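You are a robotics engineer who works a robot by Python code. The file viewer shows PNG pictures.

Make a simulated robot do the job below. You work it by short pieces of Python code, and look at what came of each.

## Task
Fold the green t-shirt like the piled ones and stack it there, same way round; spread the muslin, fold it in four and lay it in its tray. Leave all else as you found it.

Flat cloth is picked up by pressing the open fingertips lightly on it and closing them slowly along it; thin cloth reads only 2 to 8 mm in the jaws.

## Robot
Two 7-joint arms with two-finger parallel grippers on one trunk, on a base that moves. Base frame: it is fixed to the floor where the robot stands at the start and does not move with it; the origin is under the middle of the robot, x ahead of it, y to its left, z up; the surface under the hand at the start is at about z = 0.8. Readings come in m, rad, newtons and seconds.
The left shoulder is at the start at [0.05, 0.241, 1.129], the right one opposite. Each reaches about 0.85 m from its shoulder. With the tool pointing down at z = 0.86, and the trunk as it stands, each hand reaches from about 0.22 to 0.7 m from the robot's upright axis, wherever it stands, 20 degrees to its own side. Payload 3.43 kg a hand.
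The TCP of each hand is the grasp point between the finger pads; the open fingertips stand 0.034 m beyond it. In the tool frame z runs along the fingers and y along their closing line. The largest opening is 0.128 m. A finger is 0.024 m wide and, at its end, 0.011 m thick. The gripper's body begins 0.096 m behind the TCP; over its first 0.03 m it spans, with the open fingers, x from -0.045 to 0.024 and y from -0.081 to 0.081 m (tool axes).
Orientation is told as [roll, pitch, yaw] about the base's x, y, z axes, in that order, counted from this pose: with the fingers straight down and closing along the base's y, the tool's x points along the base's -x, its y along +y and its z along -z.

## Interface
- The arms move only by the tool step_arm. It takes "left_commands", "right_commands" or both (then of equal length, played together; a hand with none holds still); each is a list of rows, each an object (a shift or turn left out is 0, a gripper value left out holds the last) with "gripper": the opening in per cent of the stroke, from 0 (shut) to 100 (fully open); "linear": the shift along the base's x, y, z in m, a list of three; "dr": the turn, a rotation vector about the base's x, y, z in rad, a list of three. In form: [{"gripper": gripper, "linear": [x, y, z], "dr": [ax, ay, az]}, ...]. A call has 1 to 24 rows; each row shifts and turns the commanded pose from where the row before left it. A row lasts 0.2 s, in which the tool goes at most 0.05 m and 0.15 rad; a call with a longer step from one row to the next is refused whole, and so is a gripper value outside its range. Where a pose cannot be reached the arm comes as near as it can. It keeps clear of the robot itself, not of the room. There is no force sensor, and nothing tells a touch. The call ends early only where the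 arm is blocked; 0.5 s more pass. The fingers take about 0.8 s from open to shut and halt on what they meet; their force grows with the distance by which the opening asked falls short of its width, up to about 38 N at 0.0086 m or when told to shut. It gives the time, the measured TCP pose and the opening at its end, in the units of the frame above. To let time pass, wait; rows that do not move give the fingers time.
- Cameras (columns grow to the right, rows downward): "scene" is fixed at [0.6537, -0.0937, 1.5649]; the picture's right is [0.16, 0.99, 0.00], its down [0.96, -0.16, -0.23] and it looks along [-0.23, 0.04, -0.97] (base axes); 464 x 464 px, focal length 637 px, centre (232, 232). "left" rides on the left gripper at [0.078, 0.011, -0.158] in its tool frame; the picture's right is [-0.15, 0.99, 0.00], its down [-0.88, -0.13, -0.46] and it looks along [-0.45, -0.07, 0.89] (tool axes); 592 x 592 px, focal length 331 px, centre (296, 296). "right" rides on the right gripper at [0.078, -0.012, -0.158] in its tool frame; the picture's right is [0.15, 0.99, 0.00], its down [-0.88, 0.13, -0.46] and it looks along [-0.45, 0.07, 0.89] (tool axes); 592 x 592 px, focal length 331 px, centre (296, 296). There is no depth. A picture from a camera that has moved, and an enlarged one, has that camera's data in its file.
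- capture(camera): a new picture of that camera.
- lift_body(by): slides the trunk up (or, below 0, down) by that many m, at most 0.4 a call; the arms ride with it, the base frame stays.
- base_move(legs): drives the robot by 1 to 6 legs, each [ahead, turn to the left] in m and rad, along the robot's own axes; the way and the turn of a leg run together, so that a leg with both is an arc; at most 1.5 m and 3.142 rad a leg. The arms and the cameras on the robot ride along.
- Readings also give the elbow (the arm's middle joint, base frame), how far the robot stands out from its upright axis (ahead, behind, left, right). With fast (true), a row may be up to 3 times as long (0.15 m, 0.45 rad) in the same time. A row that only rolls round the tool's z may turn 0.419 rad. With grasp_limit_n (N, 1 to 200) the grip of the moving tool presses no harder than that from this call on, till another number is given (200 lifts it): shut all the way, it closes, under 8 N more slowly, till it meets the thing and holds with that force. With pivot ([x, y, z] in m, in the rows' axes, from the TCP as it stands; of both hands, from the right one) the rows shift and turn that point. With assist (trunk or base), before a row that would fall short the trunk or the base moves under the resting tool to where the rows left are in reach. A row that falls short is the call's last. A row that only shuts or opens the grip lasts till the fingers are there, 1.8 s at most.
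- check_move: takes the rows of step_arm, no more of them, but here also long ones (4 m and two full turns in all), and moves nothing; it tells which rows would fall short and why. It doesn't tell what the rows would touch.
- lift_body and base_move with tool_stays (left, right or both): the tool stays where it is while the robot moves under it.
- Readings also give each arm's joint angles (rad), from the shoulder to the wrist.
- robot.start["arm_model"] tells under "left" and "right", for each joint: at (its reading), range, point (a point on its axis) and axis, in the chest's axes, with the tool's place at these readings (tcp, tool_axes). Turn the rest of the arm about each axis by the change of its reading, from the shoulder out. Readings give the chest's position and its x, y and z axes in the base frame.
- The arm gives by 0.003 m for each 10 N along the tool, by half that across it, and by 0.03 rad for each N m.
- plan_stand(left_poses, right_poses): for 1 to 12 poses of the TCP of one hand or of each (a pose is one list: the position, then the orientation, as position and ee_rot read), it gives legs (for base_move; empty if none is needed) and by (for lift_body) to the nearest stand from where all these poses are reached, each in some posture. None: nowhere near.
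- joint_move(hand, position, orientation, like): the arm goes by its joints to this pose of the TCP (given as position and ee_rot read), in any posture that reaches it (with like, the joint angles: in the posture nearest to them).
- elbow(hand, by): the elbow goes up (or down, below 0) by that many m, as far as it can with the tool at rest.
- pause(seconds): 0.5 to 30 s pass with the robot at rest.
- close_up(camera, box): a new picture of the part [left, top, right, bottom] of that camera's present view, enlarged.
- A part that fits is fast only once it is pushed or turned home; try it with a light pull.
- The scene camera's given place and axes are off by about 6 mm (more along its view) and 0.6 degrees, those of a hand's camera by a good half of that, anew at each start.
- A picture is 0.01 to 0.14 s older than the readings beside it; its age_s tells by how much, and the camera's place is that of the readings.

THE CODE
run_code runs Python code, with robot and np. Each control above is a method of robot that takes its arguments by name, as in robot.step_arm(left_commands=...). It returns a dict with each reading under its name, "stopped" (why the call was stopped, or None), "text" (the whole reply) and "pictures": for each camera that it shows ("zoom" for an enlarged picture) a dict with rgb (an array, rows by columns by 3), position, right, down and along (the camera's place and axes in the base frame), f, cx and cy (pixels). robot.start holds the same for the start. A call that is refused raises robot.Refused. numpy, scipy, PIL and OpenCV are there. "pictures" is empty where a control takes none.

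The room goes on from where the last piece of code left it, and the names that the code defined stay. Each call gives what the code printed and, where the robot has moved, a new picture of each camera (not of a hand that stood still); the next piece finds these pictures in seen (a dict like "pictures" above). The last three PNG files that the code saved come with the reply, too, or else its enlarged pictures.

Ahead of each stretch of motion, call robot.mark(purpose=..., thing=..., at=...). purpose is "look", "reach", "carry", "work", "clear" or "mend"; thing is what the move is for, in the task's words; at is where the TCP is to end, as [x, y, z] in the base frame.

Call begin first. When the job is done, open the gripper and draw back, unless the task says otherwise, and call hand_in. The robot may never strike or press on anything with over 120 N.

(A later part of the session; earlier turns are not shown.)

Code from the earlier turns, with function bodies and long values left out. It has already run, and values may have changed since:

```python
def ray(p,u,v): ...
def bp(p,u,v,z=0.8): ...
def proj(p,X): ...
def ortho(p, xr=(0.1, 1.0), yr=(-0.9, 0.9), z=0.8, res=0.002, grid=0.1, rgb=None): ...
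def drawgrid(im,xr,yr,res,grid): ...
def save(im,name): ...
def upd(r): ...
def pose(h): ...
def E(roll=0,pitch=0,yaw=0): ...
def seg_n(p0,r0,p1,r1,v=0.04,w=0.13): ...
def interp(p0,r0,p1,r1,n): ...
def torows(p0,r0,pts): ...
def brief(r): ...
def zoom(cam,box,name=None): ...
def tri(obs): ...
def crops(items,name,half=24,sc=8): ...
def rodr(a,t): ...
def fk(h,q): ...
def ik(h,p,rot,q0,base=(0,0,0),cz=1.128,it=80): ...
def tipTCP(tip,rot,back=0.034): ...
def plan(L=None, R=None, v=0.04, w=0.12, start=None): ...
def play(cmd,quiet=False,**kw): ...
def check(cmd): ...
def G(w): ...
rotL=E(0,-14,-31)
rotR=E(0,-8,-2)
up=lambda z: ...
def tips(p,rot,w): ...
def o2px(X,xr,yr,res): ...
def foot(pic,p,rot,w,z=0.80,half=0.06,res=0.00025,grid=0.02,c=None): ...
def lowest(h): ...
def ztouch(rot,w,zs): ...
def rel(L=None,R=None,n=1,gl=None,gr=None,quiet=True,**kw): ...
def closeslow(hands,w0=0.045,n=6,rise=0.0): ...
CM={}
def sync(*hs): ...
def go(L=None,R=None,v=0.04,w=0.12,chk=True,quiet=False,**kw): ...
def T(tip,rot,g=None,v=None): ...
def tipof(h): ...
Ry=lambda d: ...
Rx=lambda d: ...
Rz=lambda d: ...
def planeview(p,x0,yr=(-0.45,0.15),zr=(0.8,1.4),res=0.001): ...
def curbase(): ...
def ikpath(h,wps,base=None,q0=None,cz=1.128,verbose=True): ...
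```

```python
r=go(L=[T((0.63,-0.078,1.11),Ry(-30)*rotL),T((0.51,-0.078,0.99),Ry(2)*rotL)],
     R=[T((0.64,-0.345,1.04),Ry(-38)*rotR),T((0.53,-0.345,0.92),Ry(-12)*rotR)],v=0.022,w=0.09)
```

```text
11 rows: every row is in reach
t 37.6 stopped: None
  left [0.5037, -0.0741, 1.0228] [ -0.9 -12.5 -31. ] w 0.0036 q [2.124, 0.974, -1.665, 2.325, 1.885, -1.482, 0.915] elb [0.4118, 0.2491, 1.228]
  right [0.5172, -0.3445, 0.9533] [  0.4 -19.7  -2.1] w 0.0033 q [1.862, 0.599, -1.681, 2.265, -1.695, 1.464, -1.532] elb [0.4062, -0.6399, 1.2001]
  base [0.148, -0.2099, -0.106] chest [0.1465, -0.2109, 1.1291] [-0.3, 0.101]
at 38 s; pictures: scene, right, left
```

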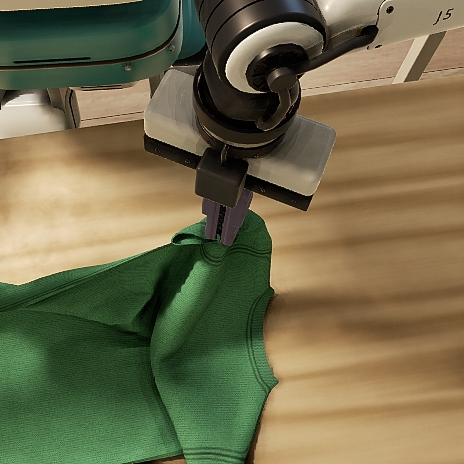

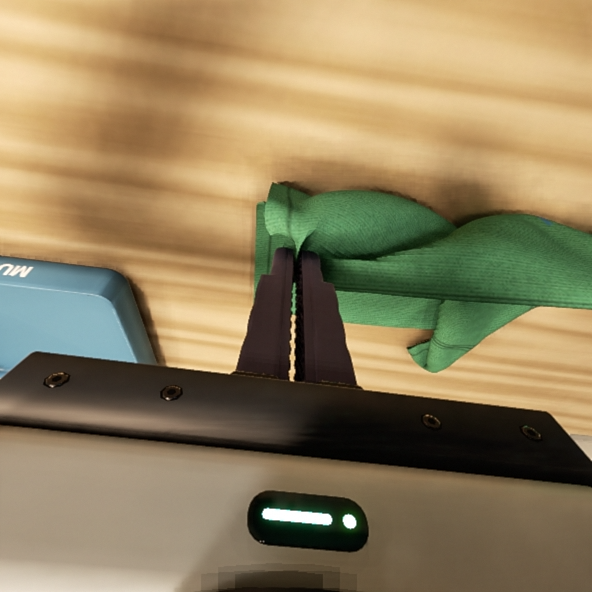

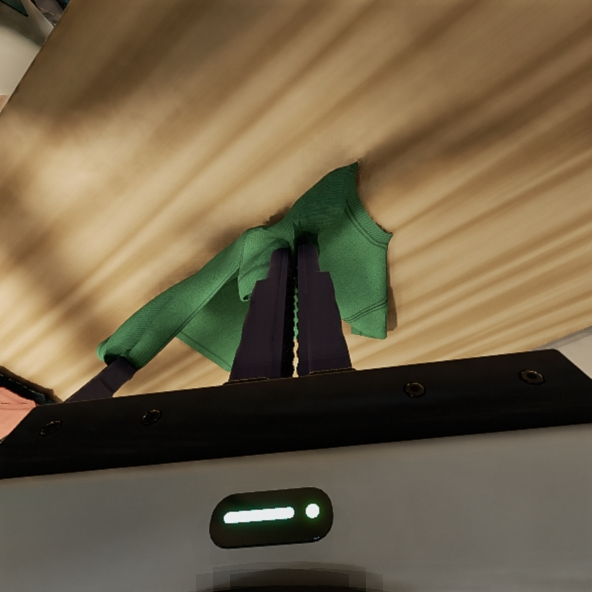

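```python
P9=dict(seen)
r=upd(robot.base_move(legs=[[-0.065,0.0]])); brief(r); sync()
rl2=E(0,-4,-15); rr2=E(0,-18,-2)
r=go(L=[T((0.39,-0.07,0.91),E(0,-4,-22)),T((0.355,-0.065,0.83),rl2)],
     R=[T((0.44,-0.342,0.87),E(0,-18,-2)),T((0.425,-0.345,0.825),rr2)],v=0.02,w=0.09)
```

```text
t 39.2 stopped: None
  left [0.4407, -0.066, 1.0232] [ -0.9 -12.5 -31. ] w 0.0036 q [2.124, 0.974, -1.665, 2.323, 1.885, -1.484, 0.915] elb [0.3471, 0.2583, 1.2281]
  right [0.4549, -0.3375, 0.9542] [  0.3 -19.8  -1.9] w 0.0033 q [1.864, 0.597, -1.679, 2.267, -1.693, 1.464, -1.531] elb [0.3466, -0.6322, 1.2034]
  base [0.0853, -0.2073, -0.109] chest [0.0836, -0.2038, 1.1279] [-0.3, 0.101]
10 rows: left hand would fall short: row 7, 8, 9, 10 (row 7: joint 4 at its end (1 is at the shoulder); short by 0.009 m and 0.017 rad; the last pose is in reach with the trunk moved by 0.1 m; with assist the robot looks for a place from which the rows are in reach)
at 39 s; pictures: scene, right, left
```

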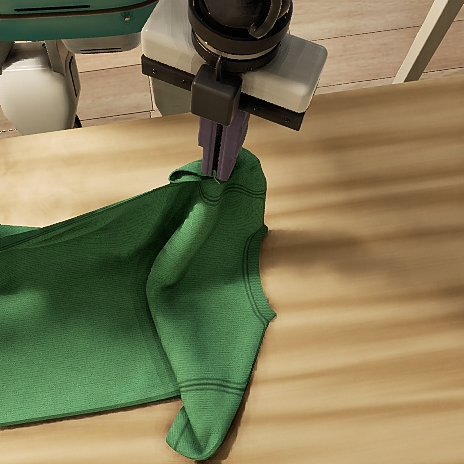

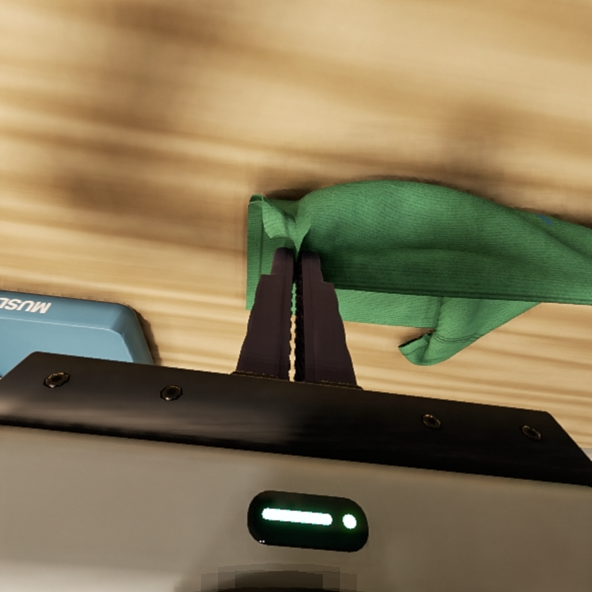

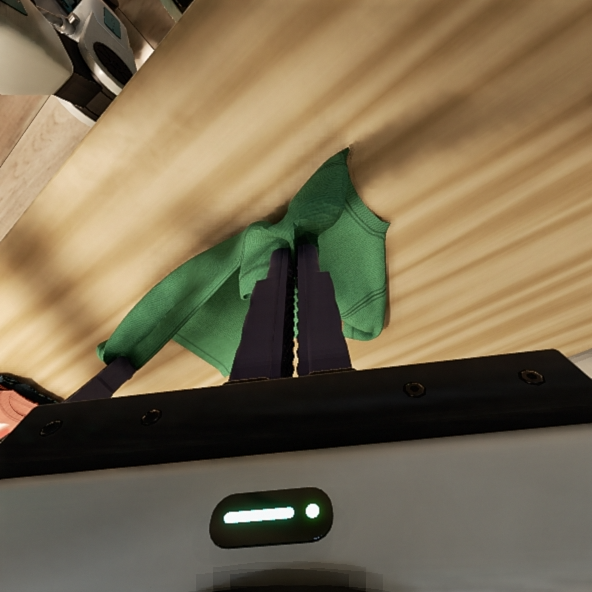

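```python
rl2=E(0,0,-15); rr2=E(0,-12,-2)
r=go(L=[T((0.385,-0.095,0.915),E(0,-3,-22)),T((0.335,-0.115,0.835),rl2)],
     R=[T((0.425,-0.365,0.87),E(0,-15,-2)),T((0.395,-0.39,0.828),rr2)],v=0.02,w=0.09)
```

```text
10 rows: left hand would fall short: row 10 (row 10: the arm would meet the robot's body; short by 0.013 m and 0.017 rad; another posture of the arm reaches the last pose; with assist the robot looks for a place from which the rows are in reach)
at 39 s; pictures: scene
```

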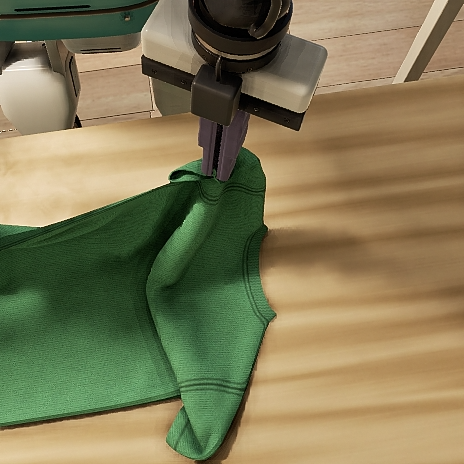

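```python
rl2=E(0,4,-15)
r=go(L=[T((0.385,-0.095,0.915),E(0,-3,-22)),T((0.338,-0.115,0.835),rl2)],
     R=[T((0.425,-0.365,0.87),E(0,-15,-2)),T((0.395,-0.39,0.828),rr2)],v=0.02,w=0.09)
```

```text
10 rows: every row is in reach
t 41.9 stopped: None
  left [0.3397, -0.1166, 0.8689] [ -0.2   4.  -15.1] w 0.0036 q [1.827, 0.583, -1.915, 2.429, 1.635, -1.271, 1.632] elb [0.4354, 0.1586, 1.1899]
  right [0.3863, -0.3878, 0.8613] [  0.1 -11.9  -2.3] w 0.0033 q [1.682, 0.791, -1.85, 2.457, -1.89, 1.395, -1.504] elb [0.3109, -0.6775, 1.1494]
  base [0.0849, -0.2073, -0.109] chest [0.0834, -0.2037, 1.1281] [-0.3, 0.101]
at 42 s; pictures: scene, right, left
```

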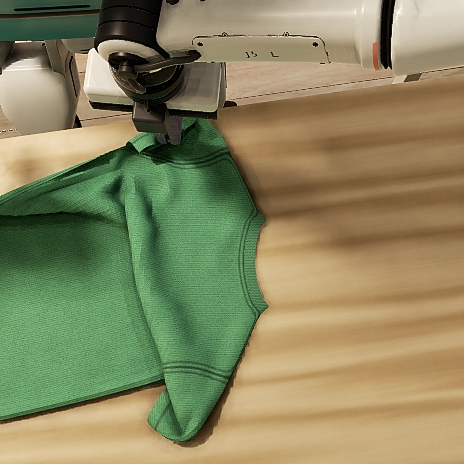

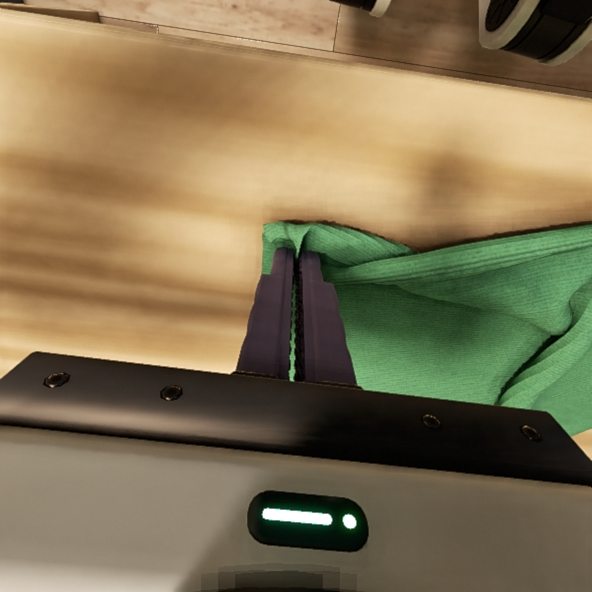

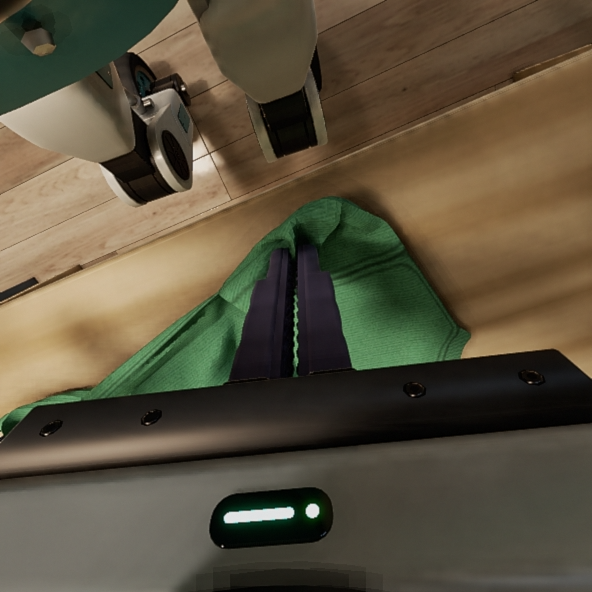

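```python
P10=dict(seen)
print('far shoulder',bp(P10['scene'],231,377,0.803),'collar',bp(P10['scene'],267,308,0.803),bp(P10['scene'],264,217,0.803))
robot.mark(purpose='clear',thing='the green t-shirt (near sleeve)',at=[0.40,-0.06,0.97])
play({'left_commands':[dict(gripper=G(0.02)),dict(gripper=G(0.04))]},quiet=True)
robot.mark(purpose='mend',thing='the green t-shirt (pull the pleat out by the far shoulder)',at=[0.62,0.0,0.98])
r=go(L=[T((0.338,-0.115,0.90),rl2,G(0.04),0.025),T((0.60,0.0,0.97),E(0,-3,0),G(0.04))],v=0.04)
```

```text
far shoulder [ 0.64414872 -0.09333198  0.803     ] collar [ 0.57169044 -0.03796962  0.803     ] [ 0.46029679 -0.02212022  0.803     ]
11 rows: every row is in reach
t 45.7 stopped: None
  left [0.599, 0.0015, 1.0038] [ 0.2 -2.7 -0.3] w 0.0397 q [1.998, 0.829, -1.815, 1.648, 1.824, -1.597, 0.89] elb [0.3861, 0.2248, 1.2192]
  right [0.3864, -0.3877, 0.8612] [ -0.1 -11.9  -2.2] w 0.0033 q [1.682, 0.791, -1.85, 2.457, -1.888, 1.396, -1.504] elb [0.3117, -0.6787, 1.1494]
  base [0.0849, -0.2073, -0.109] chest [0.0834, -0.2037, 1.1279] [-0.3, 0.101]
at 46 s; pictures: scene, left
```

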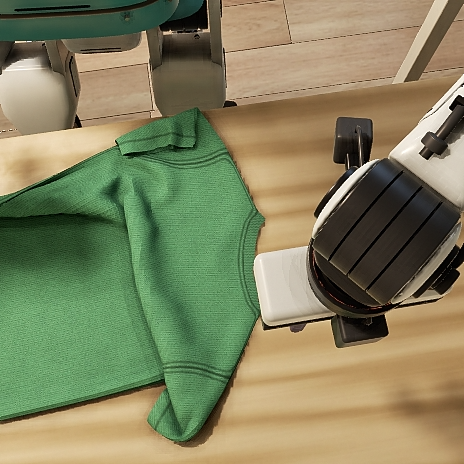

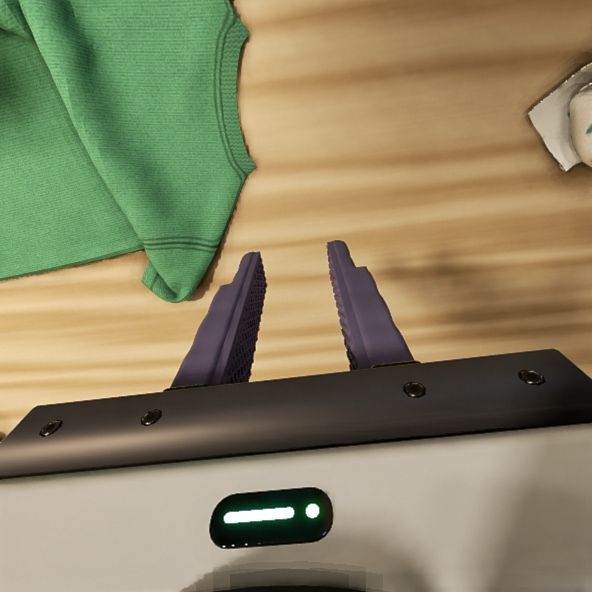

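```python
P11=dict(seen)
za=zoom('scene',[95,80,255,240]); zb=zoom('scene',[120,324,260,464]); save(np.hstack([za['rgb'],zb['rgb']]),'z1.png')
zc=zoom('left',[90,150,270,330],'z2.png')
xr=(0.25,0.8); yr=(-0.45,0.1)
save(np.hstack([ortho(P11[c],xr,yr,0.803,0.0008,0.05) for c in('scene','left')]),'o.png')
```

```text
at 46 s; pictures: z1.png, z2.png, o.png
```

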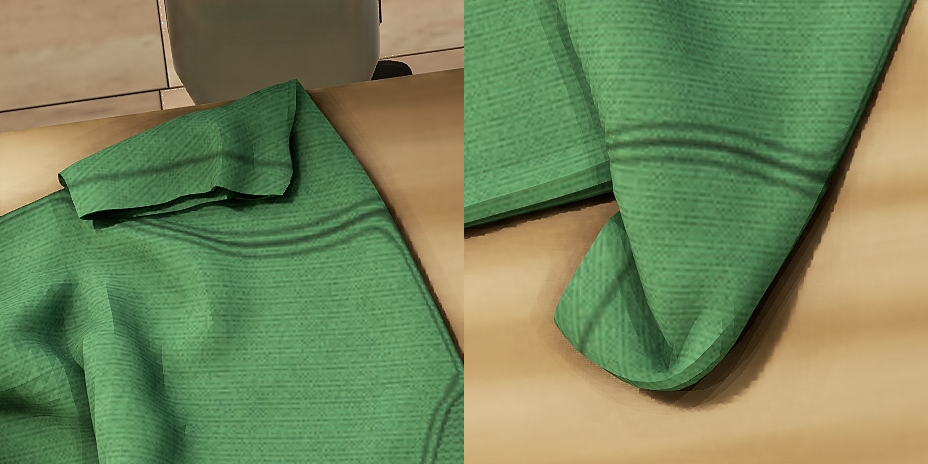

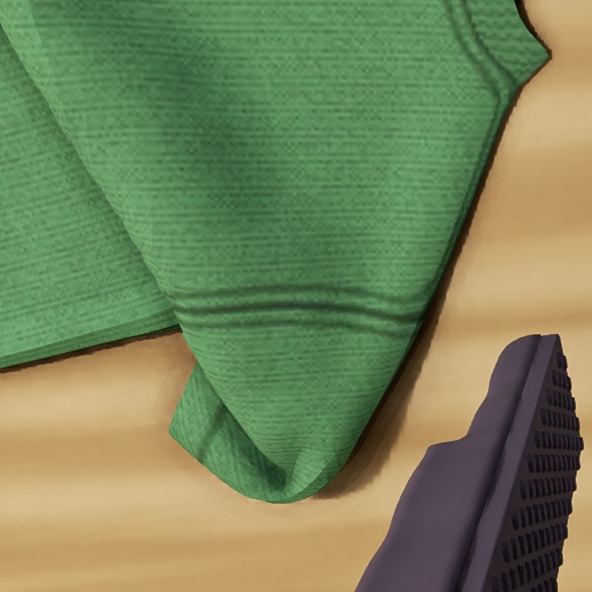

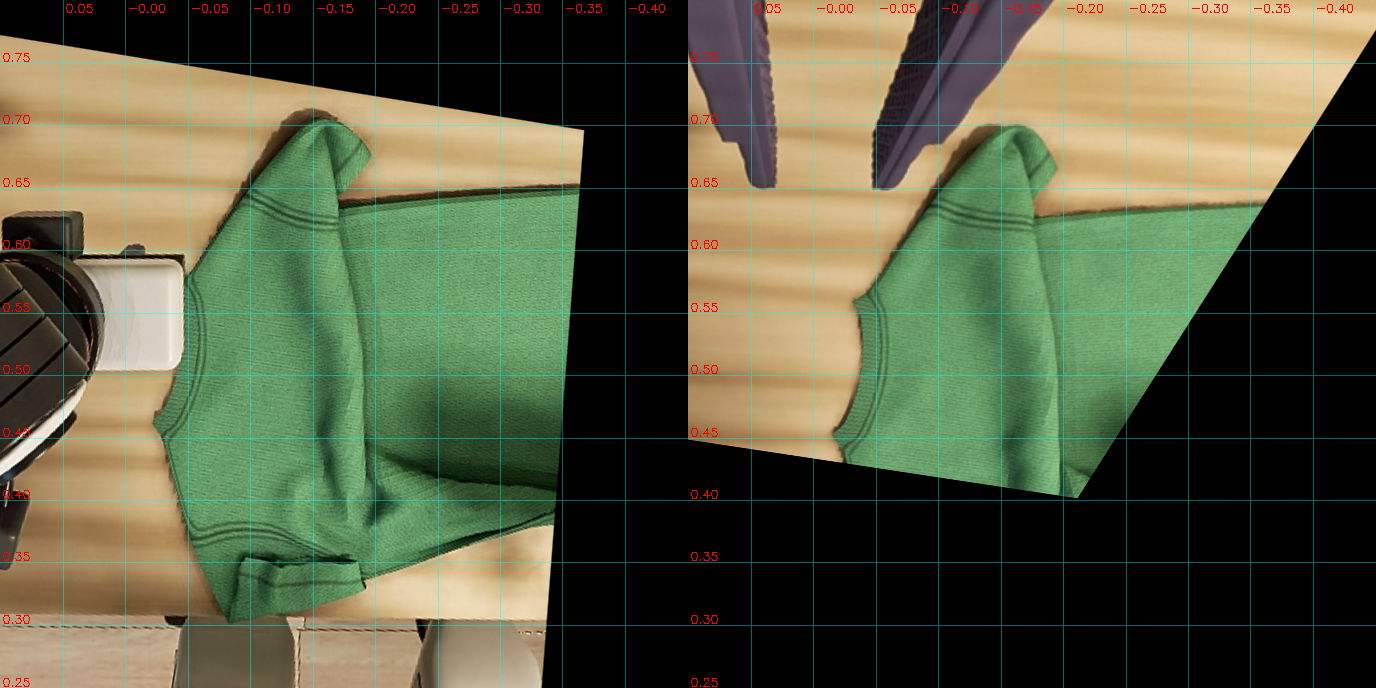

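```python
ZC=0.802
def tipdown(xy,rot,w,zs):   # TCP so that the lowest fingertip corner is at zs, tip centre over xy
    p=tipTCP([xy[0],xy[1],0.8],rot); p[2]=ztouch(rot,w,zs); return p
def pinch(spec,n=4,rise=0.001):
    # spec: hand -> (opening, xy shift of the TCP while closing)
    cmd={}
    for h,(w0,sh) in spec.items():
        d=np.array([sh[0],sh[1],rise])
        cmd[h+'_commands']=[dict(gripper=G(w0*(1-(i+1)/n)),linear=(d/n).tolist()) for i in range(n)]+[dict(gripper=0.0)]
        CM[h]=(CM[h][0]+d,CM[h][1])
    return play(cmd)
nin=np.array([-0.6,-0.8]); rs=E(0,0,-37); w0=0.032
c=np.array([0.605,-0.073])+nin*(0.004+w0/2)
sync('left')
r=go(L=[(tipdown(c,rs,w0,0.84),rs,G(w0)),(tipdown(c,rs,w0,0.812),rs,None,0.015)],v=0.035)
P12=robot.capture(camera='left')['pictures']['left']
save(foot(P12,tipdown(c,rs,w0,0.802),rs,w0,z=0.805),'f.png'); print(tipdown(c,rs,w0,0.812))
```

```text
8 rows: every row is in reach
t 47.6 stopped: None
  left [0.5931, -0.0922, 0.8449] [  0.1   0.  -36.5] w 0.0319 q [1.681, 0.59, -1.873, 1.602, 1.655, -1.328, 0.456] elb [0.4418, 0.1598, 1.1544]
  right [0.3864, -0.3878, 0.8612] [ -0.1 -11.9  -2.3] w 0.0033 q [1.684, 0.791, -1.848, 2.457, -1.887, 1.396, -1.504] elb [0.3131, -0.678, 1.1511]
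  base [0.0849, -0.2073, -0.109] chest [0.0839, -0.2042, 1.1284] [-0.3, 0.101]
[ 0.593 -0.089  0.846]
at 48 s; pictures: scene, left, f.png
```

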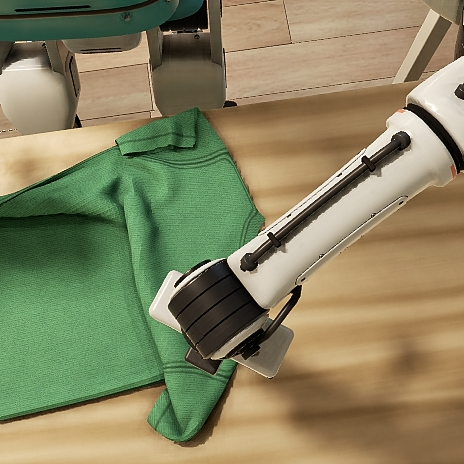

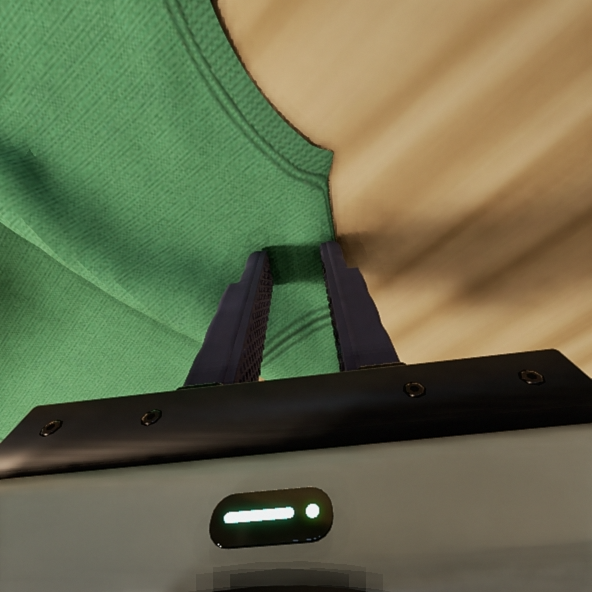

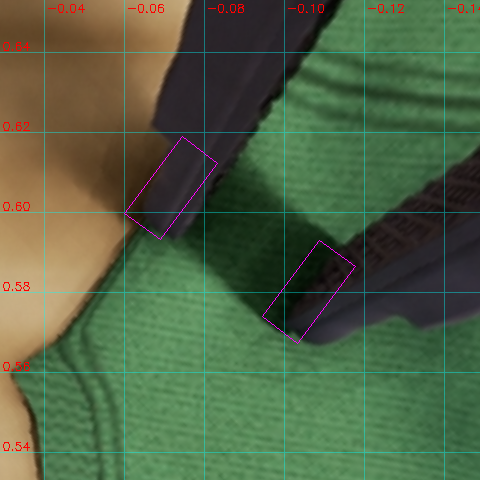

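```python
r=go(L=[(tipdown(c,rs,w0,0.800),rs,None)],v=0.007,chk=False,quiet=True); print(lowest('left'))
r=pinch({'left':(w0,(0,0))})
if r['left_width']>0.0015:
    sync('right')
    r=go(L=[T((0.60,-0.078,0.822),rs),T((0.655,-0.02,0.822),E(0,0,-25))],R=[T((0.40,-0.39,0.826),rr2),T((0.425,-0.385,0.82),E(0,-22,-2))],v=0.012)
```

```text
0.8021598793768834
t 50.9 stopped: None
  left [0.5916, -0.0916, 0.8373] [  0.3  -0.3 -36.4] w 0.0028 q [1.688, 0.583, -1.908, 1.606, 1.658, -1.295, 0.463] elb [0.4408, 0.1553, 1.1523]
  right [0.3863, -0.3878, 0.8612] [ -0.1 -11.9  -2.3] w 0.0033 q [1.688, 0.791, -1.845, 2.459, -1.88, 1.398, -1.504] elb [0.3131, -0.678, 1.1511]
  base [0.0849, -0.2073, -0.109] chest [0.0833, -0.2045, 1.1275] [-0.3, 0.101]
10 rows: every row is in reach
t 53.1 stopped: None
  left [0.6534, -0.0226, 0.8582] [ -0.2   0.  -25. ] w 0.0028 q [1.679, 0.644, -1.869, 1.356, 1.712, -1.361, 0.353] elb [0.432, 0.1744, 1.1528]
  right [0.4149, -0.3862, 0.8515] [  0.3 -22.1  -1.8] w 0.0033 q [1.641, 0.777, -1.915, 2.48, -2.166, 1.389, -1.421] elb [0.3185, -0.6765, 1.1428]
  base [0.0849, -0.2072, -0.109] chest [0.0826, -0.2047, 1.1307] [-0.3, 0.101]
at 53 s; pictures: scene, right, left
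```

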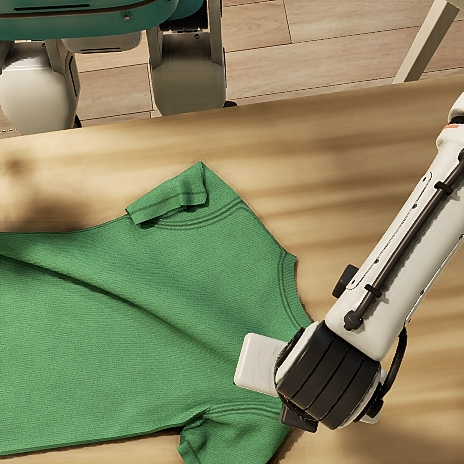

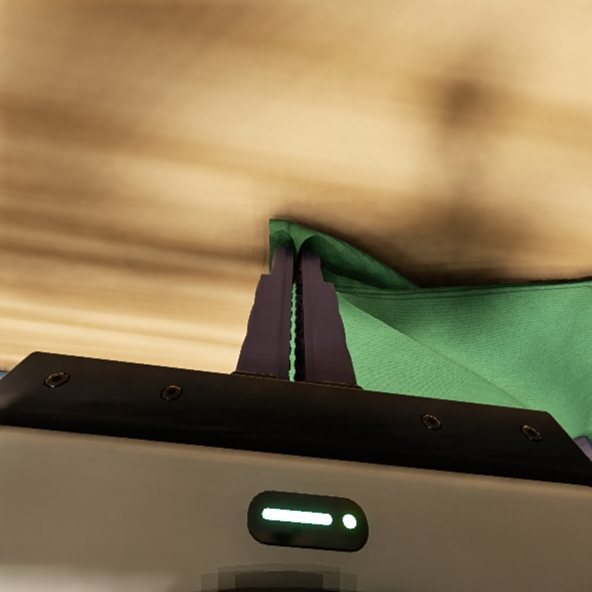

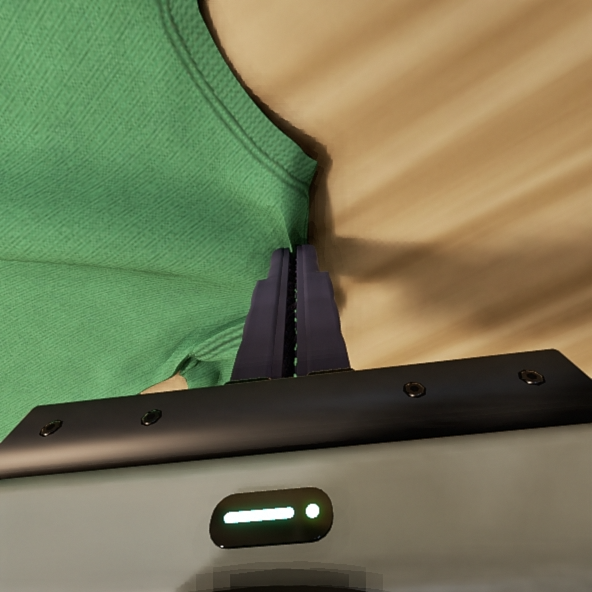

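```python
rs2=E(0,0,-25)
robot.mark(purpose='clear',thing='the green t-shirt (far shoulder)',at=[0.55,0.10,0.98])
r=go(L=[(tipdown((0.652,-0.024),rs2,0.003,0.803),rs2,None)],v=0.01,chk=False,quiet=True)
play({'left_commands':[dict(gripper=G(0.016)),dict(gripper=G(0.034))]},quiet=True)
r=go(L=[T((0.652,-0.024,0.86),rs2,None,0.025),T((0.54,0.08,0.98),E(0,-8,-5),None)],v=0.04)
```

```text
8 rows: every row is in reach
t 57.5 stopped: None
  left [0.5347, 0.0761, 1.0158] [-0.2 -8.5 -4.8] w 0.034 q [2.098, 1.203, -1.789, 1.991, 1.751, -1.639, 0.805] elb [0.3001, 0.3009, 1.1931]
  right [0.4142, -0.3858, 0.8517] [  0.2 -21.9  -1.8] w 0.0033 q [1.642, 0.777, -1.913, 2.48, -2.162, 1.391, -1.422] elb [0.3185, -0.6765, 1.1428]
  base [0.0849, -0.2073, -0.109] chest [0.0834, -0.2047, 1.1296] [-0.3, 0.101]
at 57 s; pictures: scene, left
```

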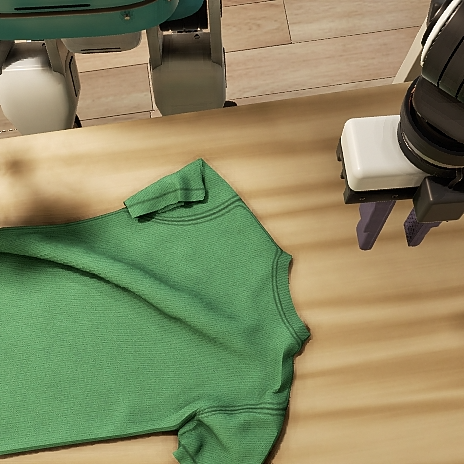

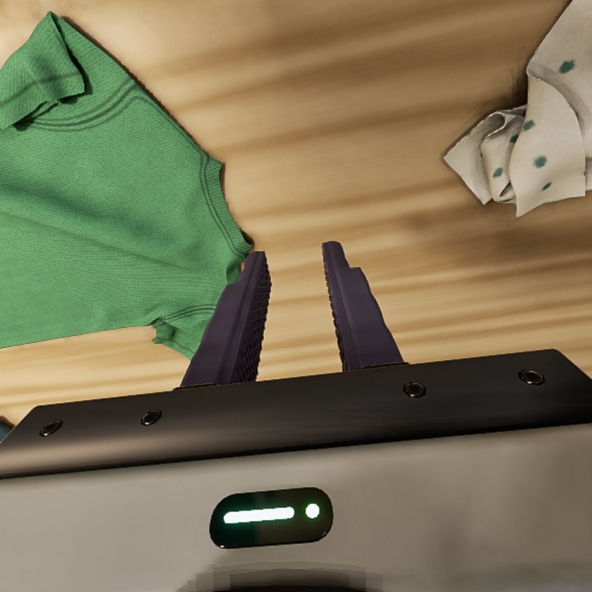

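```python
P13=dict(seen); P13['right']=robot.capture(camera='right')['pictures']['right']
def fixscene(p):
    q=dict(p); q['position']=np.array(p['position'])+[-0.009,0.004,0]; return q
xr=(0.28,0.85); yr=(-0.47,0.1)
save(np.hstack([ortho(p,xr,yr,0.803,0.0008,0.05) for p in(fixscene(P13['scene']),P13['left'])]),'o.png')
za=zoom('scene',[110,130,260,280]); zb=zoom('scene',[160,314,310,464]); save(np.hstack([za['rgb'],zb['rgb']]),'z1.png')
zc=zoom('left',[0,0,170,170]); zd=zoom('left',[130,230,280,380]); save(np.hstack([zc['rgb'],zd['rgb']]),'z2.png')
```

```text
at 57 s; pictures: o.png, z1.png, z2.png
```

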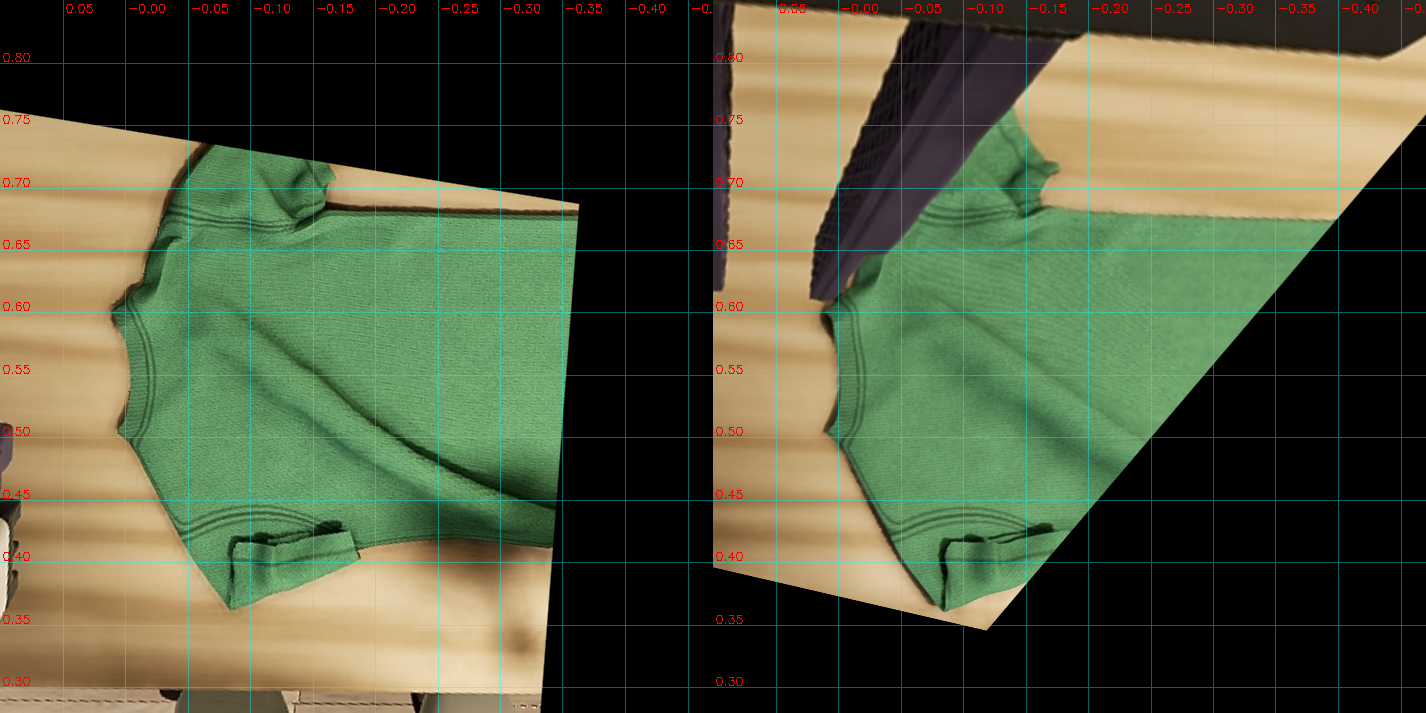

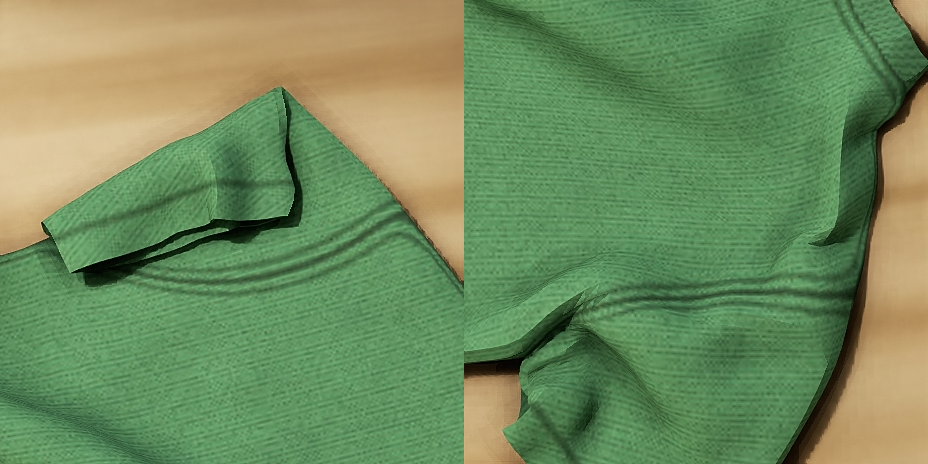

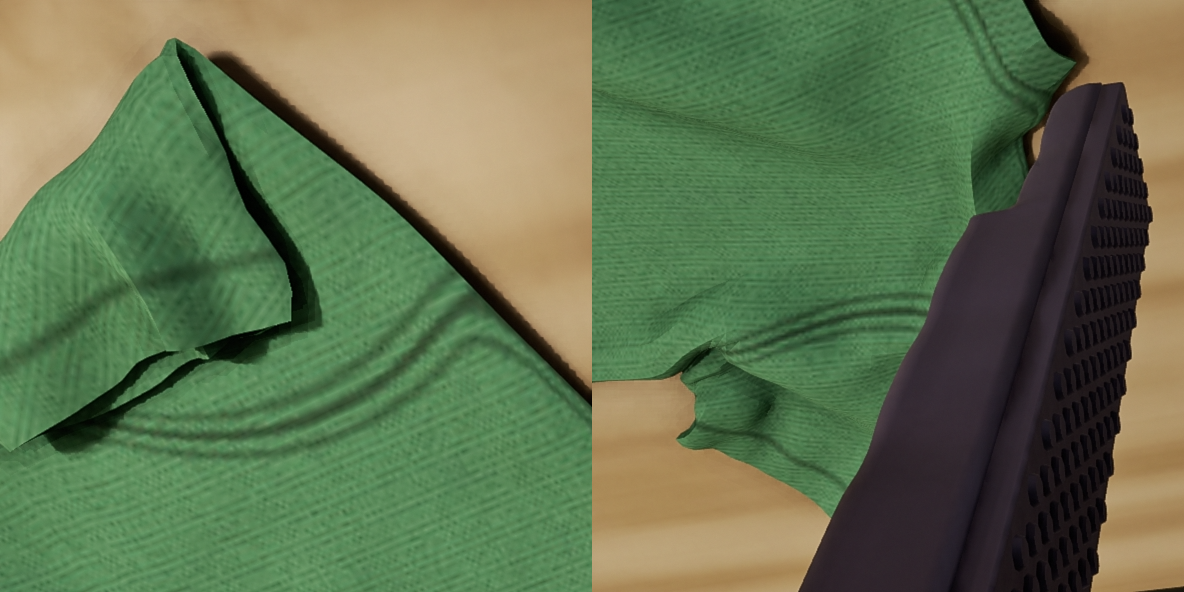

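```python
robot.mark(purpose='reach',thing='the green t-shirt (near sleeve)',at=[0.407,-0.112,0.84])
rs=E(0,0,8); w0=0.038; c=np.array([0.406,-0.113])
r=go(L=[(tipdown(c+[0.01,0.02],rs,w0,0.87),rs,G(w0)),(tipdown(c,rs,w0,0.828),rs,None,0.02)],v=0.04)
P14=robot.capture(camera='left')['pictures']['left']
save(foot(P14,tipdown(c,rs,w0,0.806),rs,w0,z=0.81),'f.png')
za=zoom('left',[180,150,400,370],'z1.png')
```

```text
9 rows: every row is in reach
t 59.8 stopped: None
  left [0.4038, -0.1166, 0.8627] [-0.1 -0.1  8.3] w 0.0378 q [1.813, 0.634, -1.93, 2.295, 1.578, -1.281, 1.874] elb [0.4298, 0.1742, 1.1828]
  right [0.4139, -0.3857, 0.852] [  0.2 -21.9  -1.8] w 0.0033 q [1.646, 0.777, -1.909, 2.482, -2.155, 1.393, -1.424] elb [0.3185, -0.6765, 1.1428]
  base [0.0849, -0.2072, -0.109] chest [0.0831, -0.204, 1.1295] [-0.3, 0.101]
at 60 s; pictures: scene, left, f.png, z1.png
```

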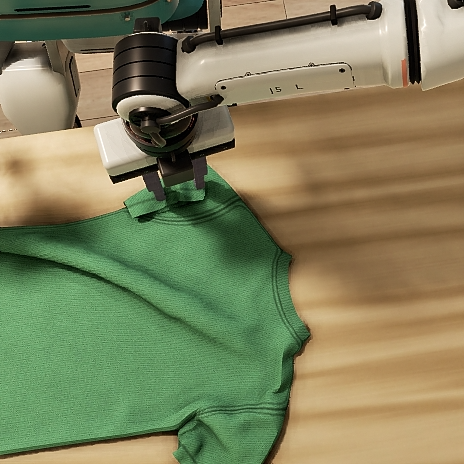

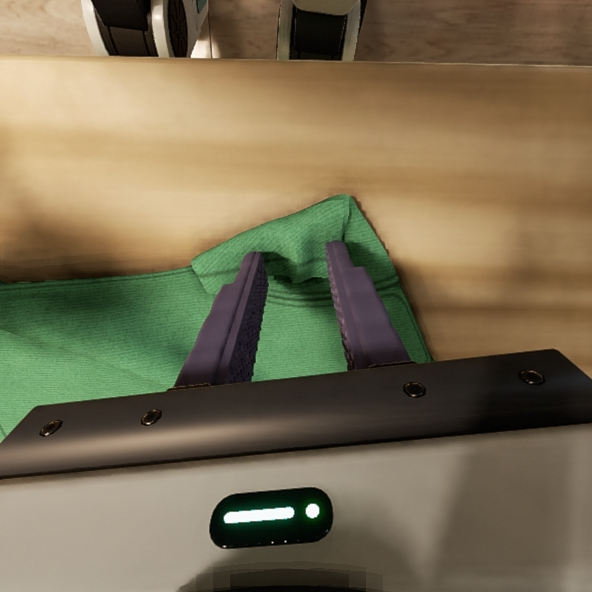

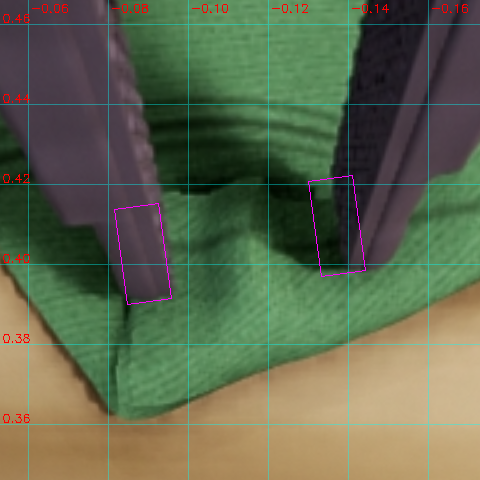

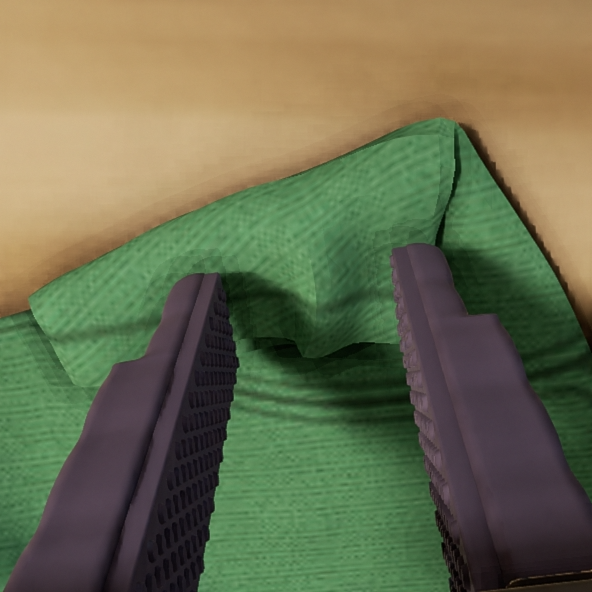

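```python
c=np.array([0.411,-0.110])
r=go(L=[(tipdown(c,rs,w0,0.8055),rs,None)],v=0.01,chk=False,quiet=True); print(lowest('left'))
r=pinch({'left':(w0,(0,0))},rise=0.0)
robot.mark(purpose='work',thing='the green t-shirt (fold the near side in)',at=[0.59,-0.125,0.85])
if r['left_width']>0.001:
    r=go(L=[T((0.395,-0.113,0.85),E(0,0,0))],R=[T((0.41,-0.39,0.835),E(0,-14,-2))],v=0.015)
```

```text
0.804558134021922
t 63.1 stopped: None
  left [0.4087, -0.1128, 0.8391] [-0.4  0.   8.3] w 0.0052 q [1.761, 0.641, -1.97, 2.271, 1.504, -1.251, 1.861] elb [0.4307, 0.1725, 1.1694]
  right [0.4139, -0.3857, 0.8519] [  0.2 -21.9  -1.8] w 0.0033 q [1.646, 0.777, -1.909, 2.482, -2.155, 1.393, -1.424] elb [0.3185, -0.6754, 1.1403]
  base [0.0849, -0.2073, -0.109] chest [0.083, -0.2041, 1.1296] [-0.3, 0.101]
4 rows: every row is in reach
t 64.4 stopped: None
  left [0.3937, -0.1152, 0.8833] [0.1 0.1 0.1] w 0.0052 q [1.845, 0.648, -1.878, 2.33, 1.637, -1.321, 1.749] elb [0.4259, 0.175, 1.1929]
  right [0.4042, -0.3911, 0.8682] [  0.1 -13.9  -1.6] w 0.0033 q [1.705, 0.808, -1.843, 2.431, -1.89, 1.384, -1.555] elb [0.3115, -0.6838, 1.1546]
  base [0.0849, -0.2073, -0.109] chest [0.0833, -0.204, 1.1295] [-0.3, 0.101]
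at 64 s; pictures: scene, right, left
```

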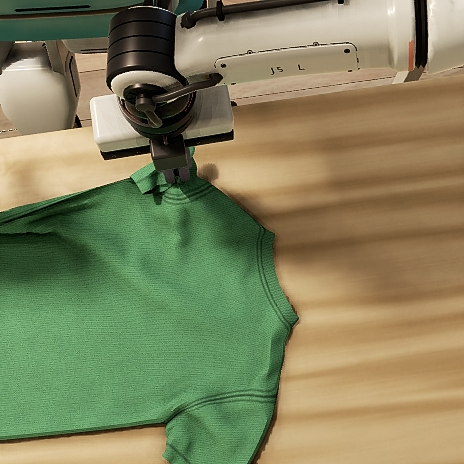

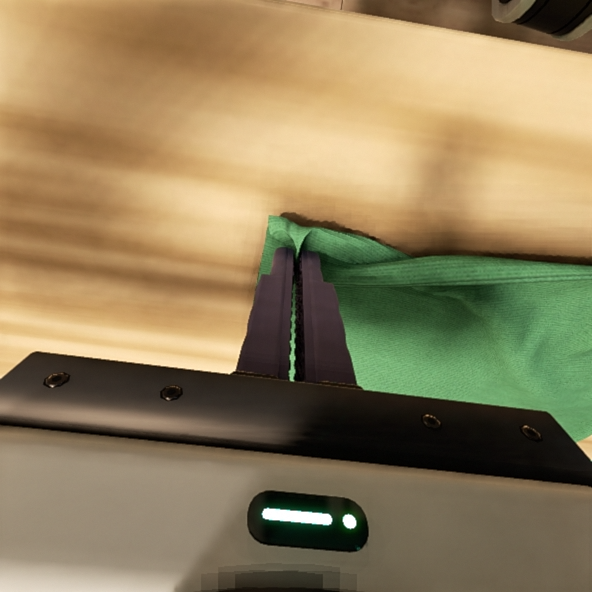

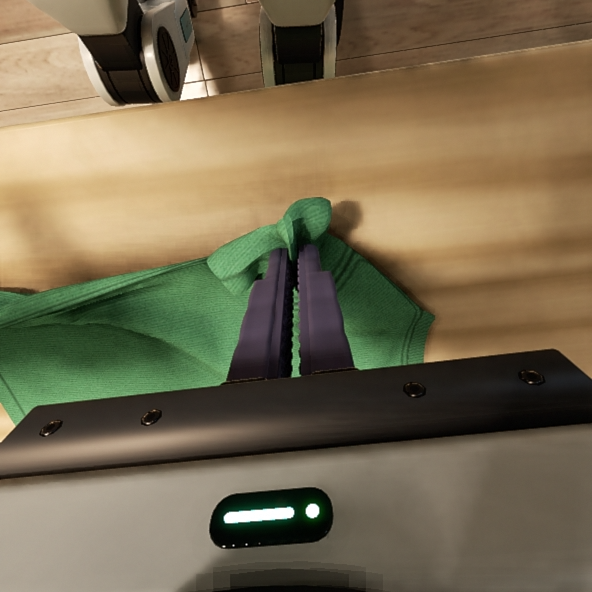

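```python
za=zoom('left',[195,175,395,375],'z1.png'); zb=zoom('scene',[115,125,255,265],'z2.png')
```

```text
at 64 s; pictures: z1.png, z2.png
```

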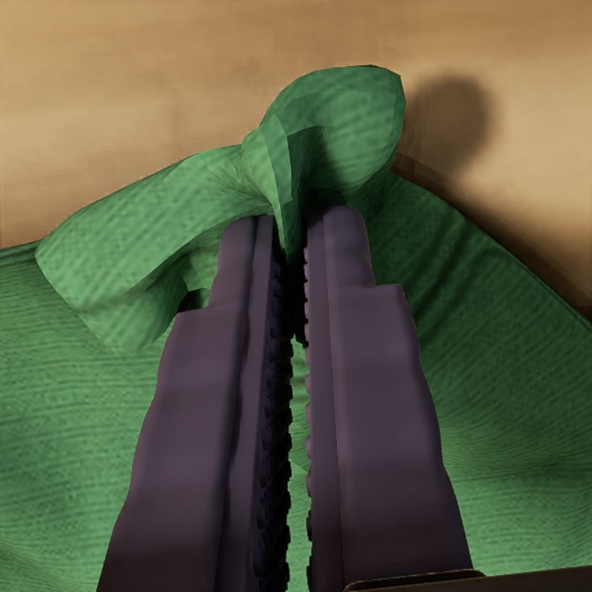

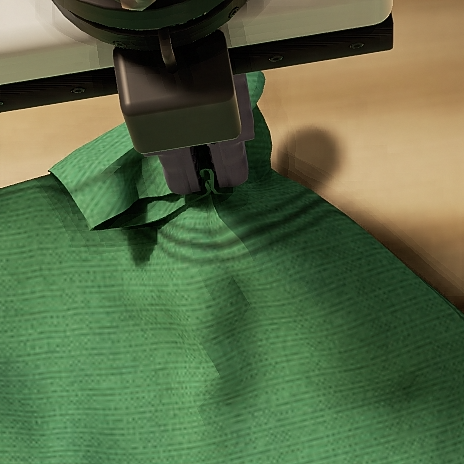

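```python
robot.mark(purpose='mend',thing='the green t-shirt (take the near cuff alone)',at=[0.39,-0.113,0.848])
r=go(L=[T((0.388,-0.113,0.814),E(0,0,4))],v=0.015,chk=False,quiet=True)
r=play({'left_commands':[dict(gripper=G(0.015)),dict(gripper=G(0.026))]})
za=zoom('left',[195,175,395,375],'z1.png'); zb=zoom('scene',[115,125,255,265],'z2.png')
```

```text
t 71.7 stopped: None
  left [0.3862, -0.1164, 0.8495] [ 0.1 -0.1  3.9] w 0.0262 q [1.784, 0.614, -1.957, 2.34, 1.513, -1.264, 1.878] elb [0.4345, 0.1639, 1.1775]
  right [0.404, -0.3911, 0.8681] [  0.1 -13.9  -1.6] w 0.0033 q [1.703, 0.808, -1.845, 2.433, -1.894, 1.382, -1.555] elb [0.3115, -0.6838, 1.1546]
  base [0.0849, -0.2073, -0.109] chest [0.0828, -0.204, 1.1291] [-0.3, 0.101]
at 72 s; pictures: scene, left, z1.png, z2.png
```

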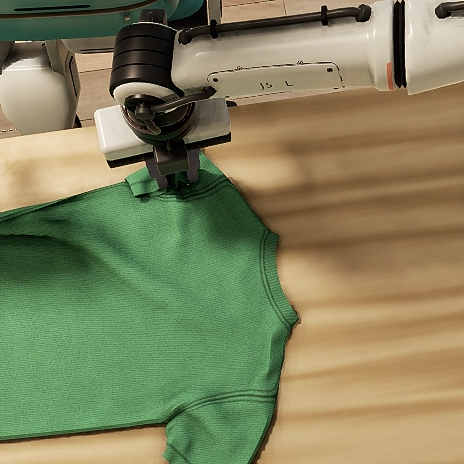

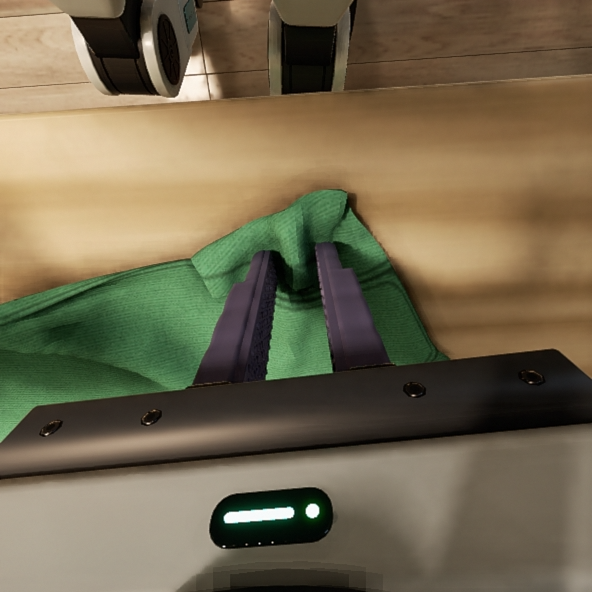

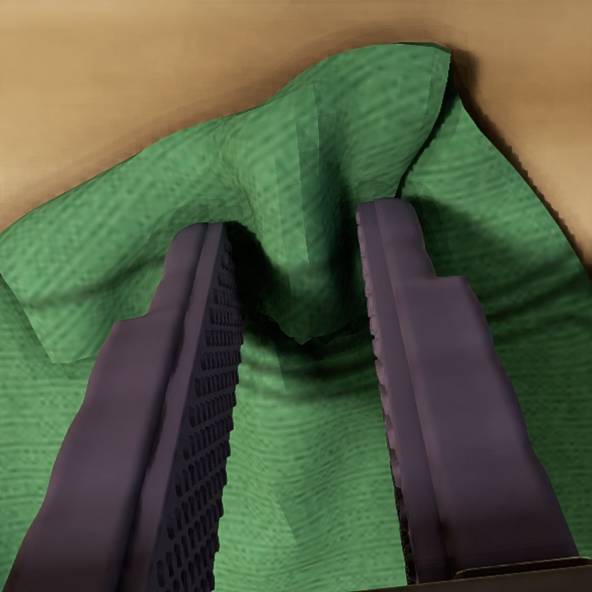

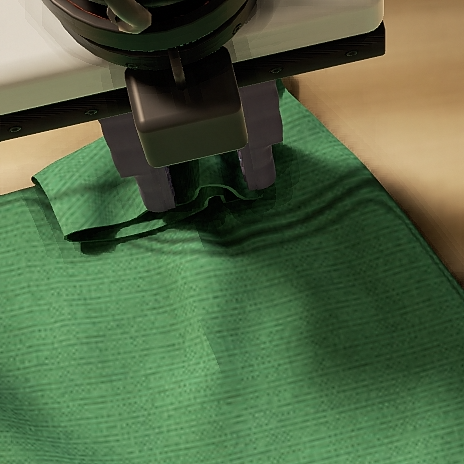

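```python
r=go(L=[T((0.390,-0.113,0.8105),E(0,0,4))],v=0.015,chk=False,quiet=True); print(lowest('left'))
r=pinch({'left':(0.026,(0,0))},n=3,rise=0.0)
robot.mark(purpose='work',thing='the green t-shirt (fold the near side in)',at=[0.575,-0.13,0.85])
if r['left_width']>0.001:
    r=go(L=[T((0.39,-0.118,0.865),E(0,0,-6))],v=0.015,chk=False)
za=zoom('left',[180,160,410,390],'z1.png')
```

```text
0.8131519850681586
t 73.7 stopped: None
  left [0.3902, -0.1165, 0.8471] [-0.1 -0.1  4.1] w 0.0047 q [1.777, 0.62, -1.963, 2.332, 1.504, -1.258, 1.866] elb [0.4336, 0.1672, 1.1776]
  right [0.404, -0.3911, 0.8681] [  0.1 -13.9  -1.6] w 0.0033 q [1.703, 0.808, -1.845, 2.433, -1.894, 1.382, -1.555] elb [0.3115, -0.6838, 1.1546]
  base [0.0849, -0.2073, -0.109] chest [0.0828, -0.2039, 1.1291] [-0.3, 0.101]
t 74.9 stopped: None
  left [0.3881, -0.1222, 0.8996] [ 0.2 -0.2 -5.5] w 0.0046 q [1.874, 0.623, -1.843, 2.335, 1.686, -1.34, 1.676] elb [0.4285, 0.1687, 1.2031]
  right [0.404, -0.3911, 0.8681] [  0.1 -13.9  -1.6] w 0.0033 q [1.703, 0.808, -1.845, 2.433, -1.894, 1.382, -1.555] elb [0.3115, -0.6838, 1.1546]
  base [0.0849, -0.2073, -0.109] chest [0.0829, -0.2039, 1.1291] [-0.3, 0.101]
at 75 s; pictures: scene, left, z1.png
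```

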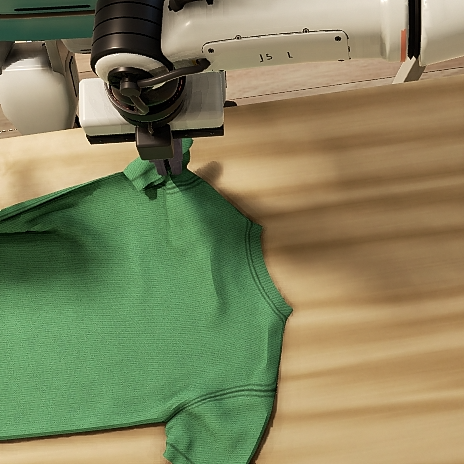

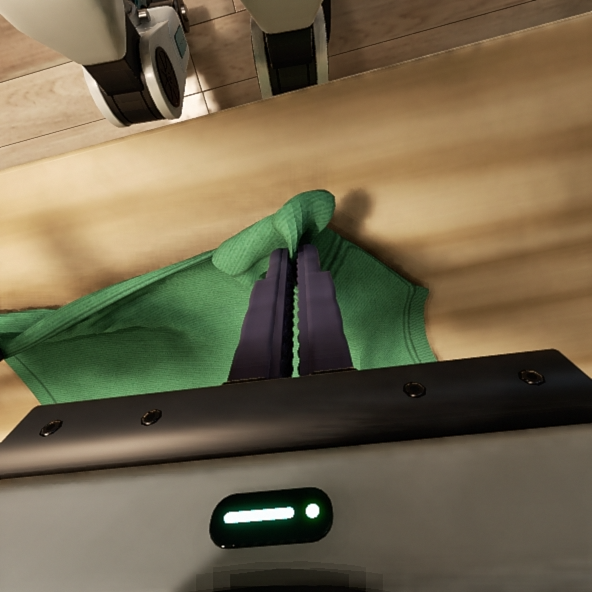

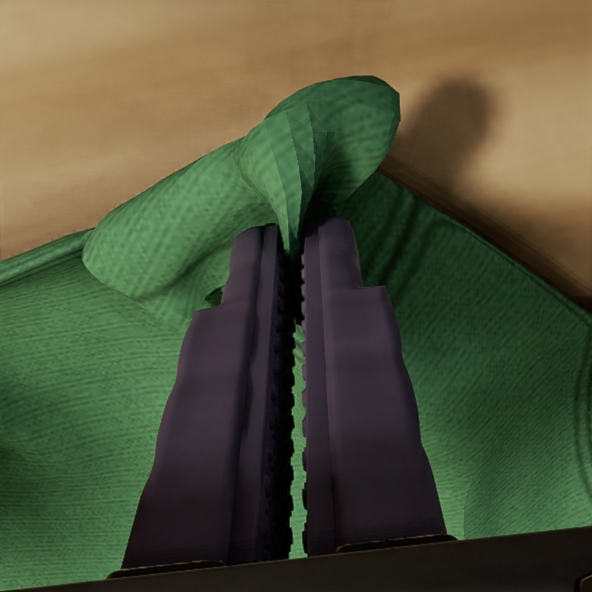

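```python
robot.mark(purpose='mend',thing='the green t-shirt (take the near cuff alone)',at=[0.385,-0.116,0.868])
r=go(L=[T((0.384,-0.116,0.834),E(0,0,0))],v=0.016,chk=False,quiet=True)
r=play({'left_commands':[dict(gripper=G(0.009))]})
za=zoom('left',[195,175,395,375],'z1.png'); zb=zoom('scene',[105,115,245,255],'z2.png')
```

```text
t 76.6 stopped: None
  left [0.3837, -0.1196, 0.8678] [-0.1 -0.2  0. ] w 0.0089 q [1.829, 0.613, -1.922, 2.354, 1.58, -1.281, 1.812] elb [0.4294, 0.1649, 1.1907]
  right [0.404, -0.3911, 0.8681] [  0.1 -13.9  -1.6] w 0.0033 q [1.703, 0.808, -1.845, 2.433, -1.892, 1.382, -1.555] elb [0.3115, -0.6838, 1.1546]
  base [0.0849, -0.2073, -0.109] chest [0.0828, -0.204, 1.1287] [-0.3, 0.101]
at 77 s; pictures: scene, left, z1.png, z2.png
```

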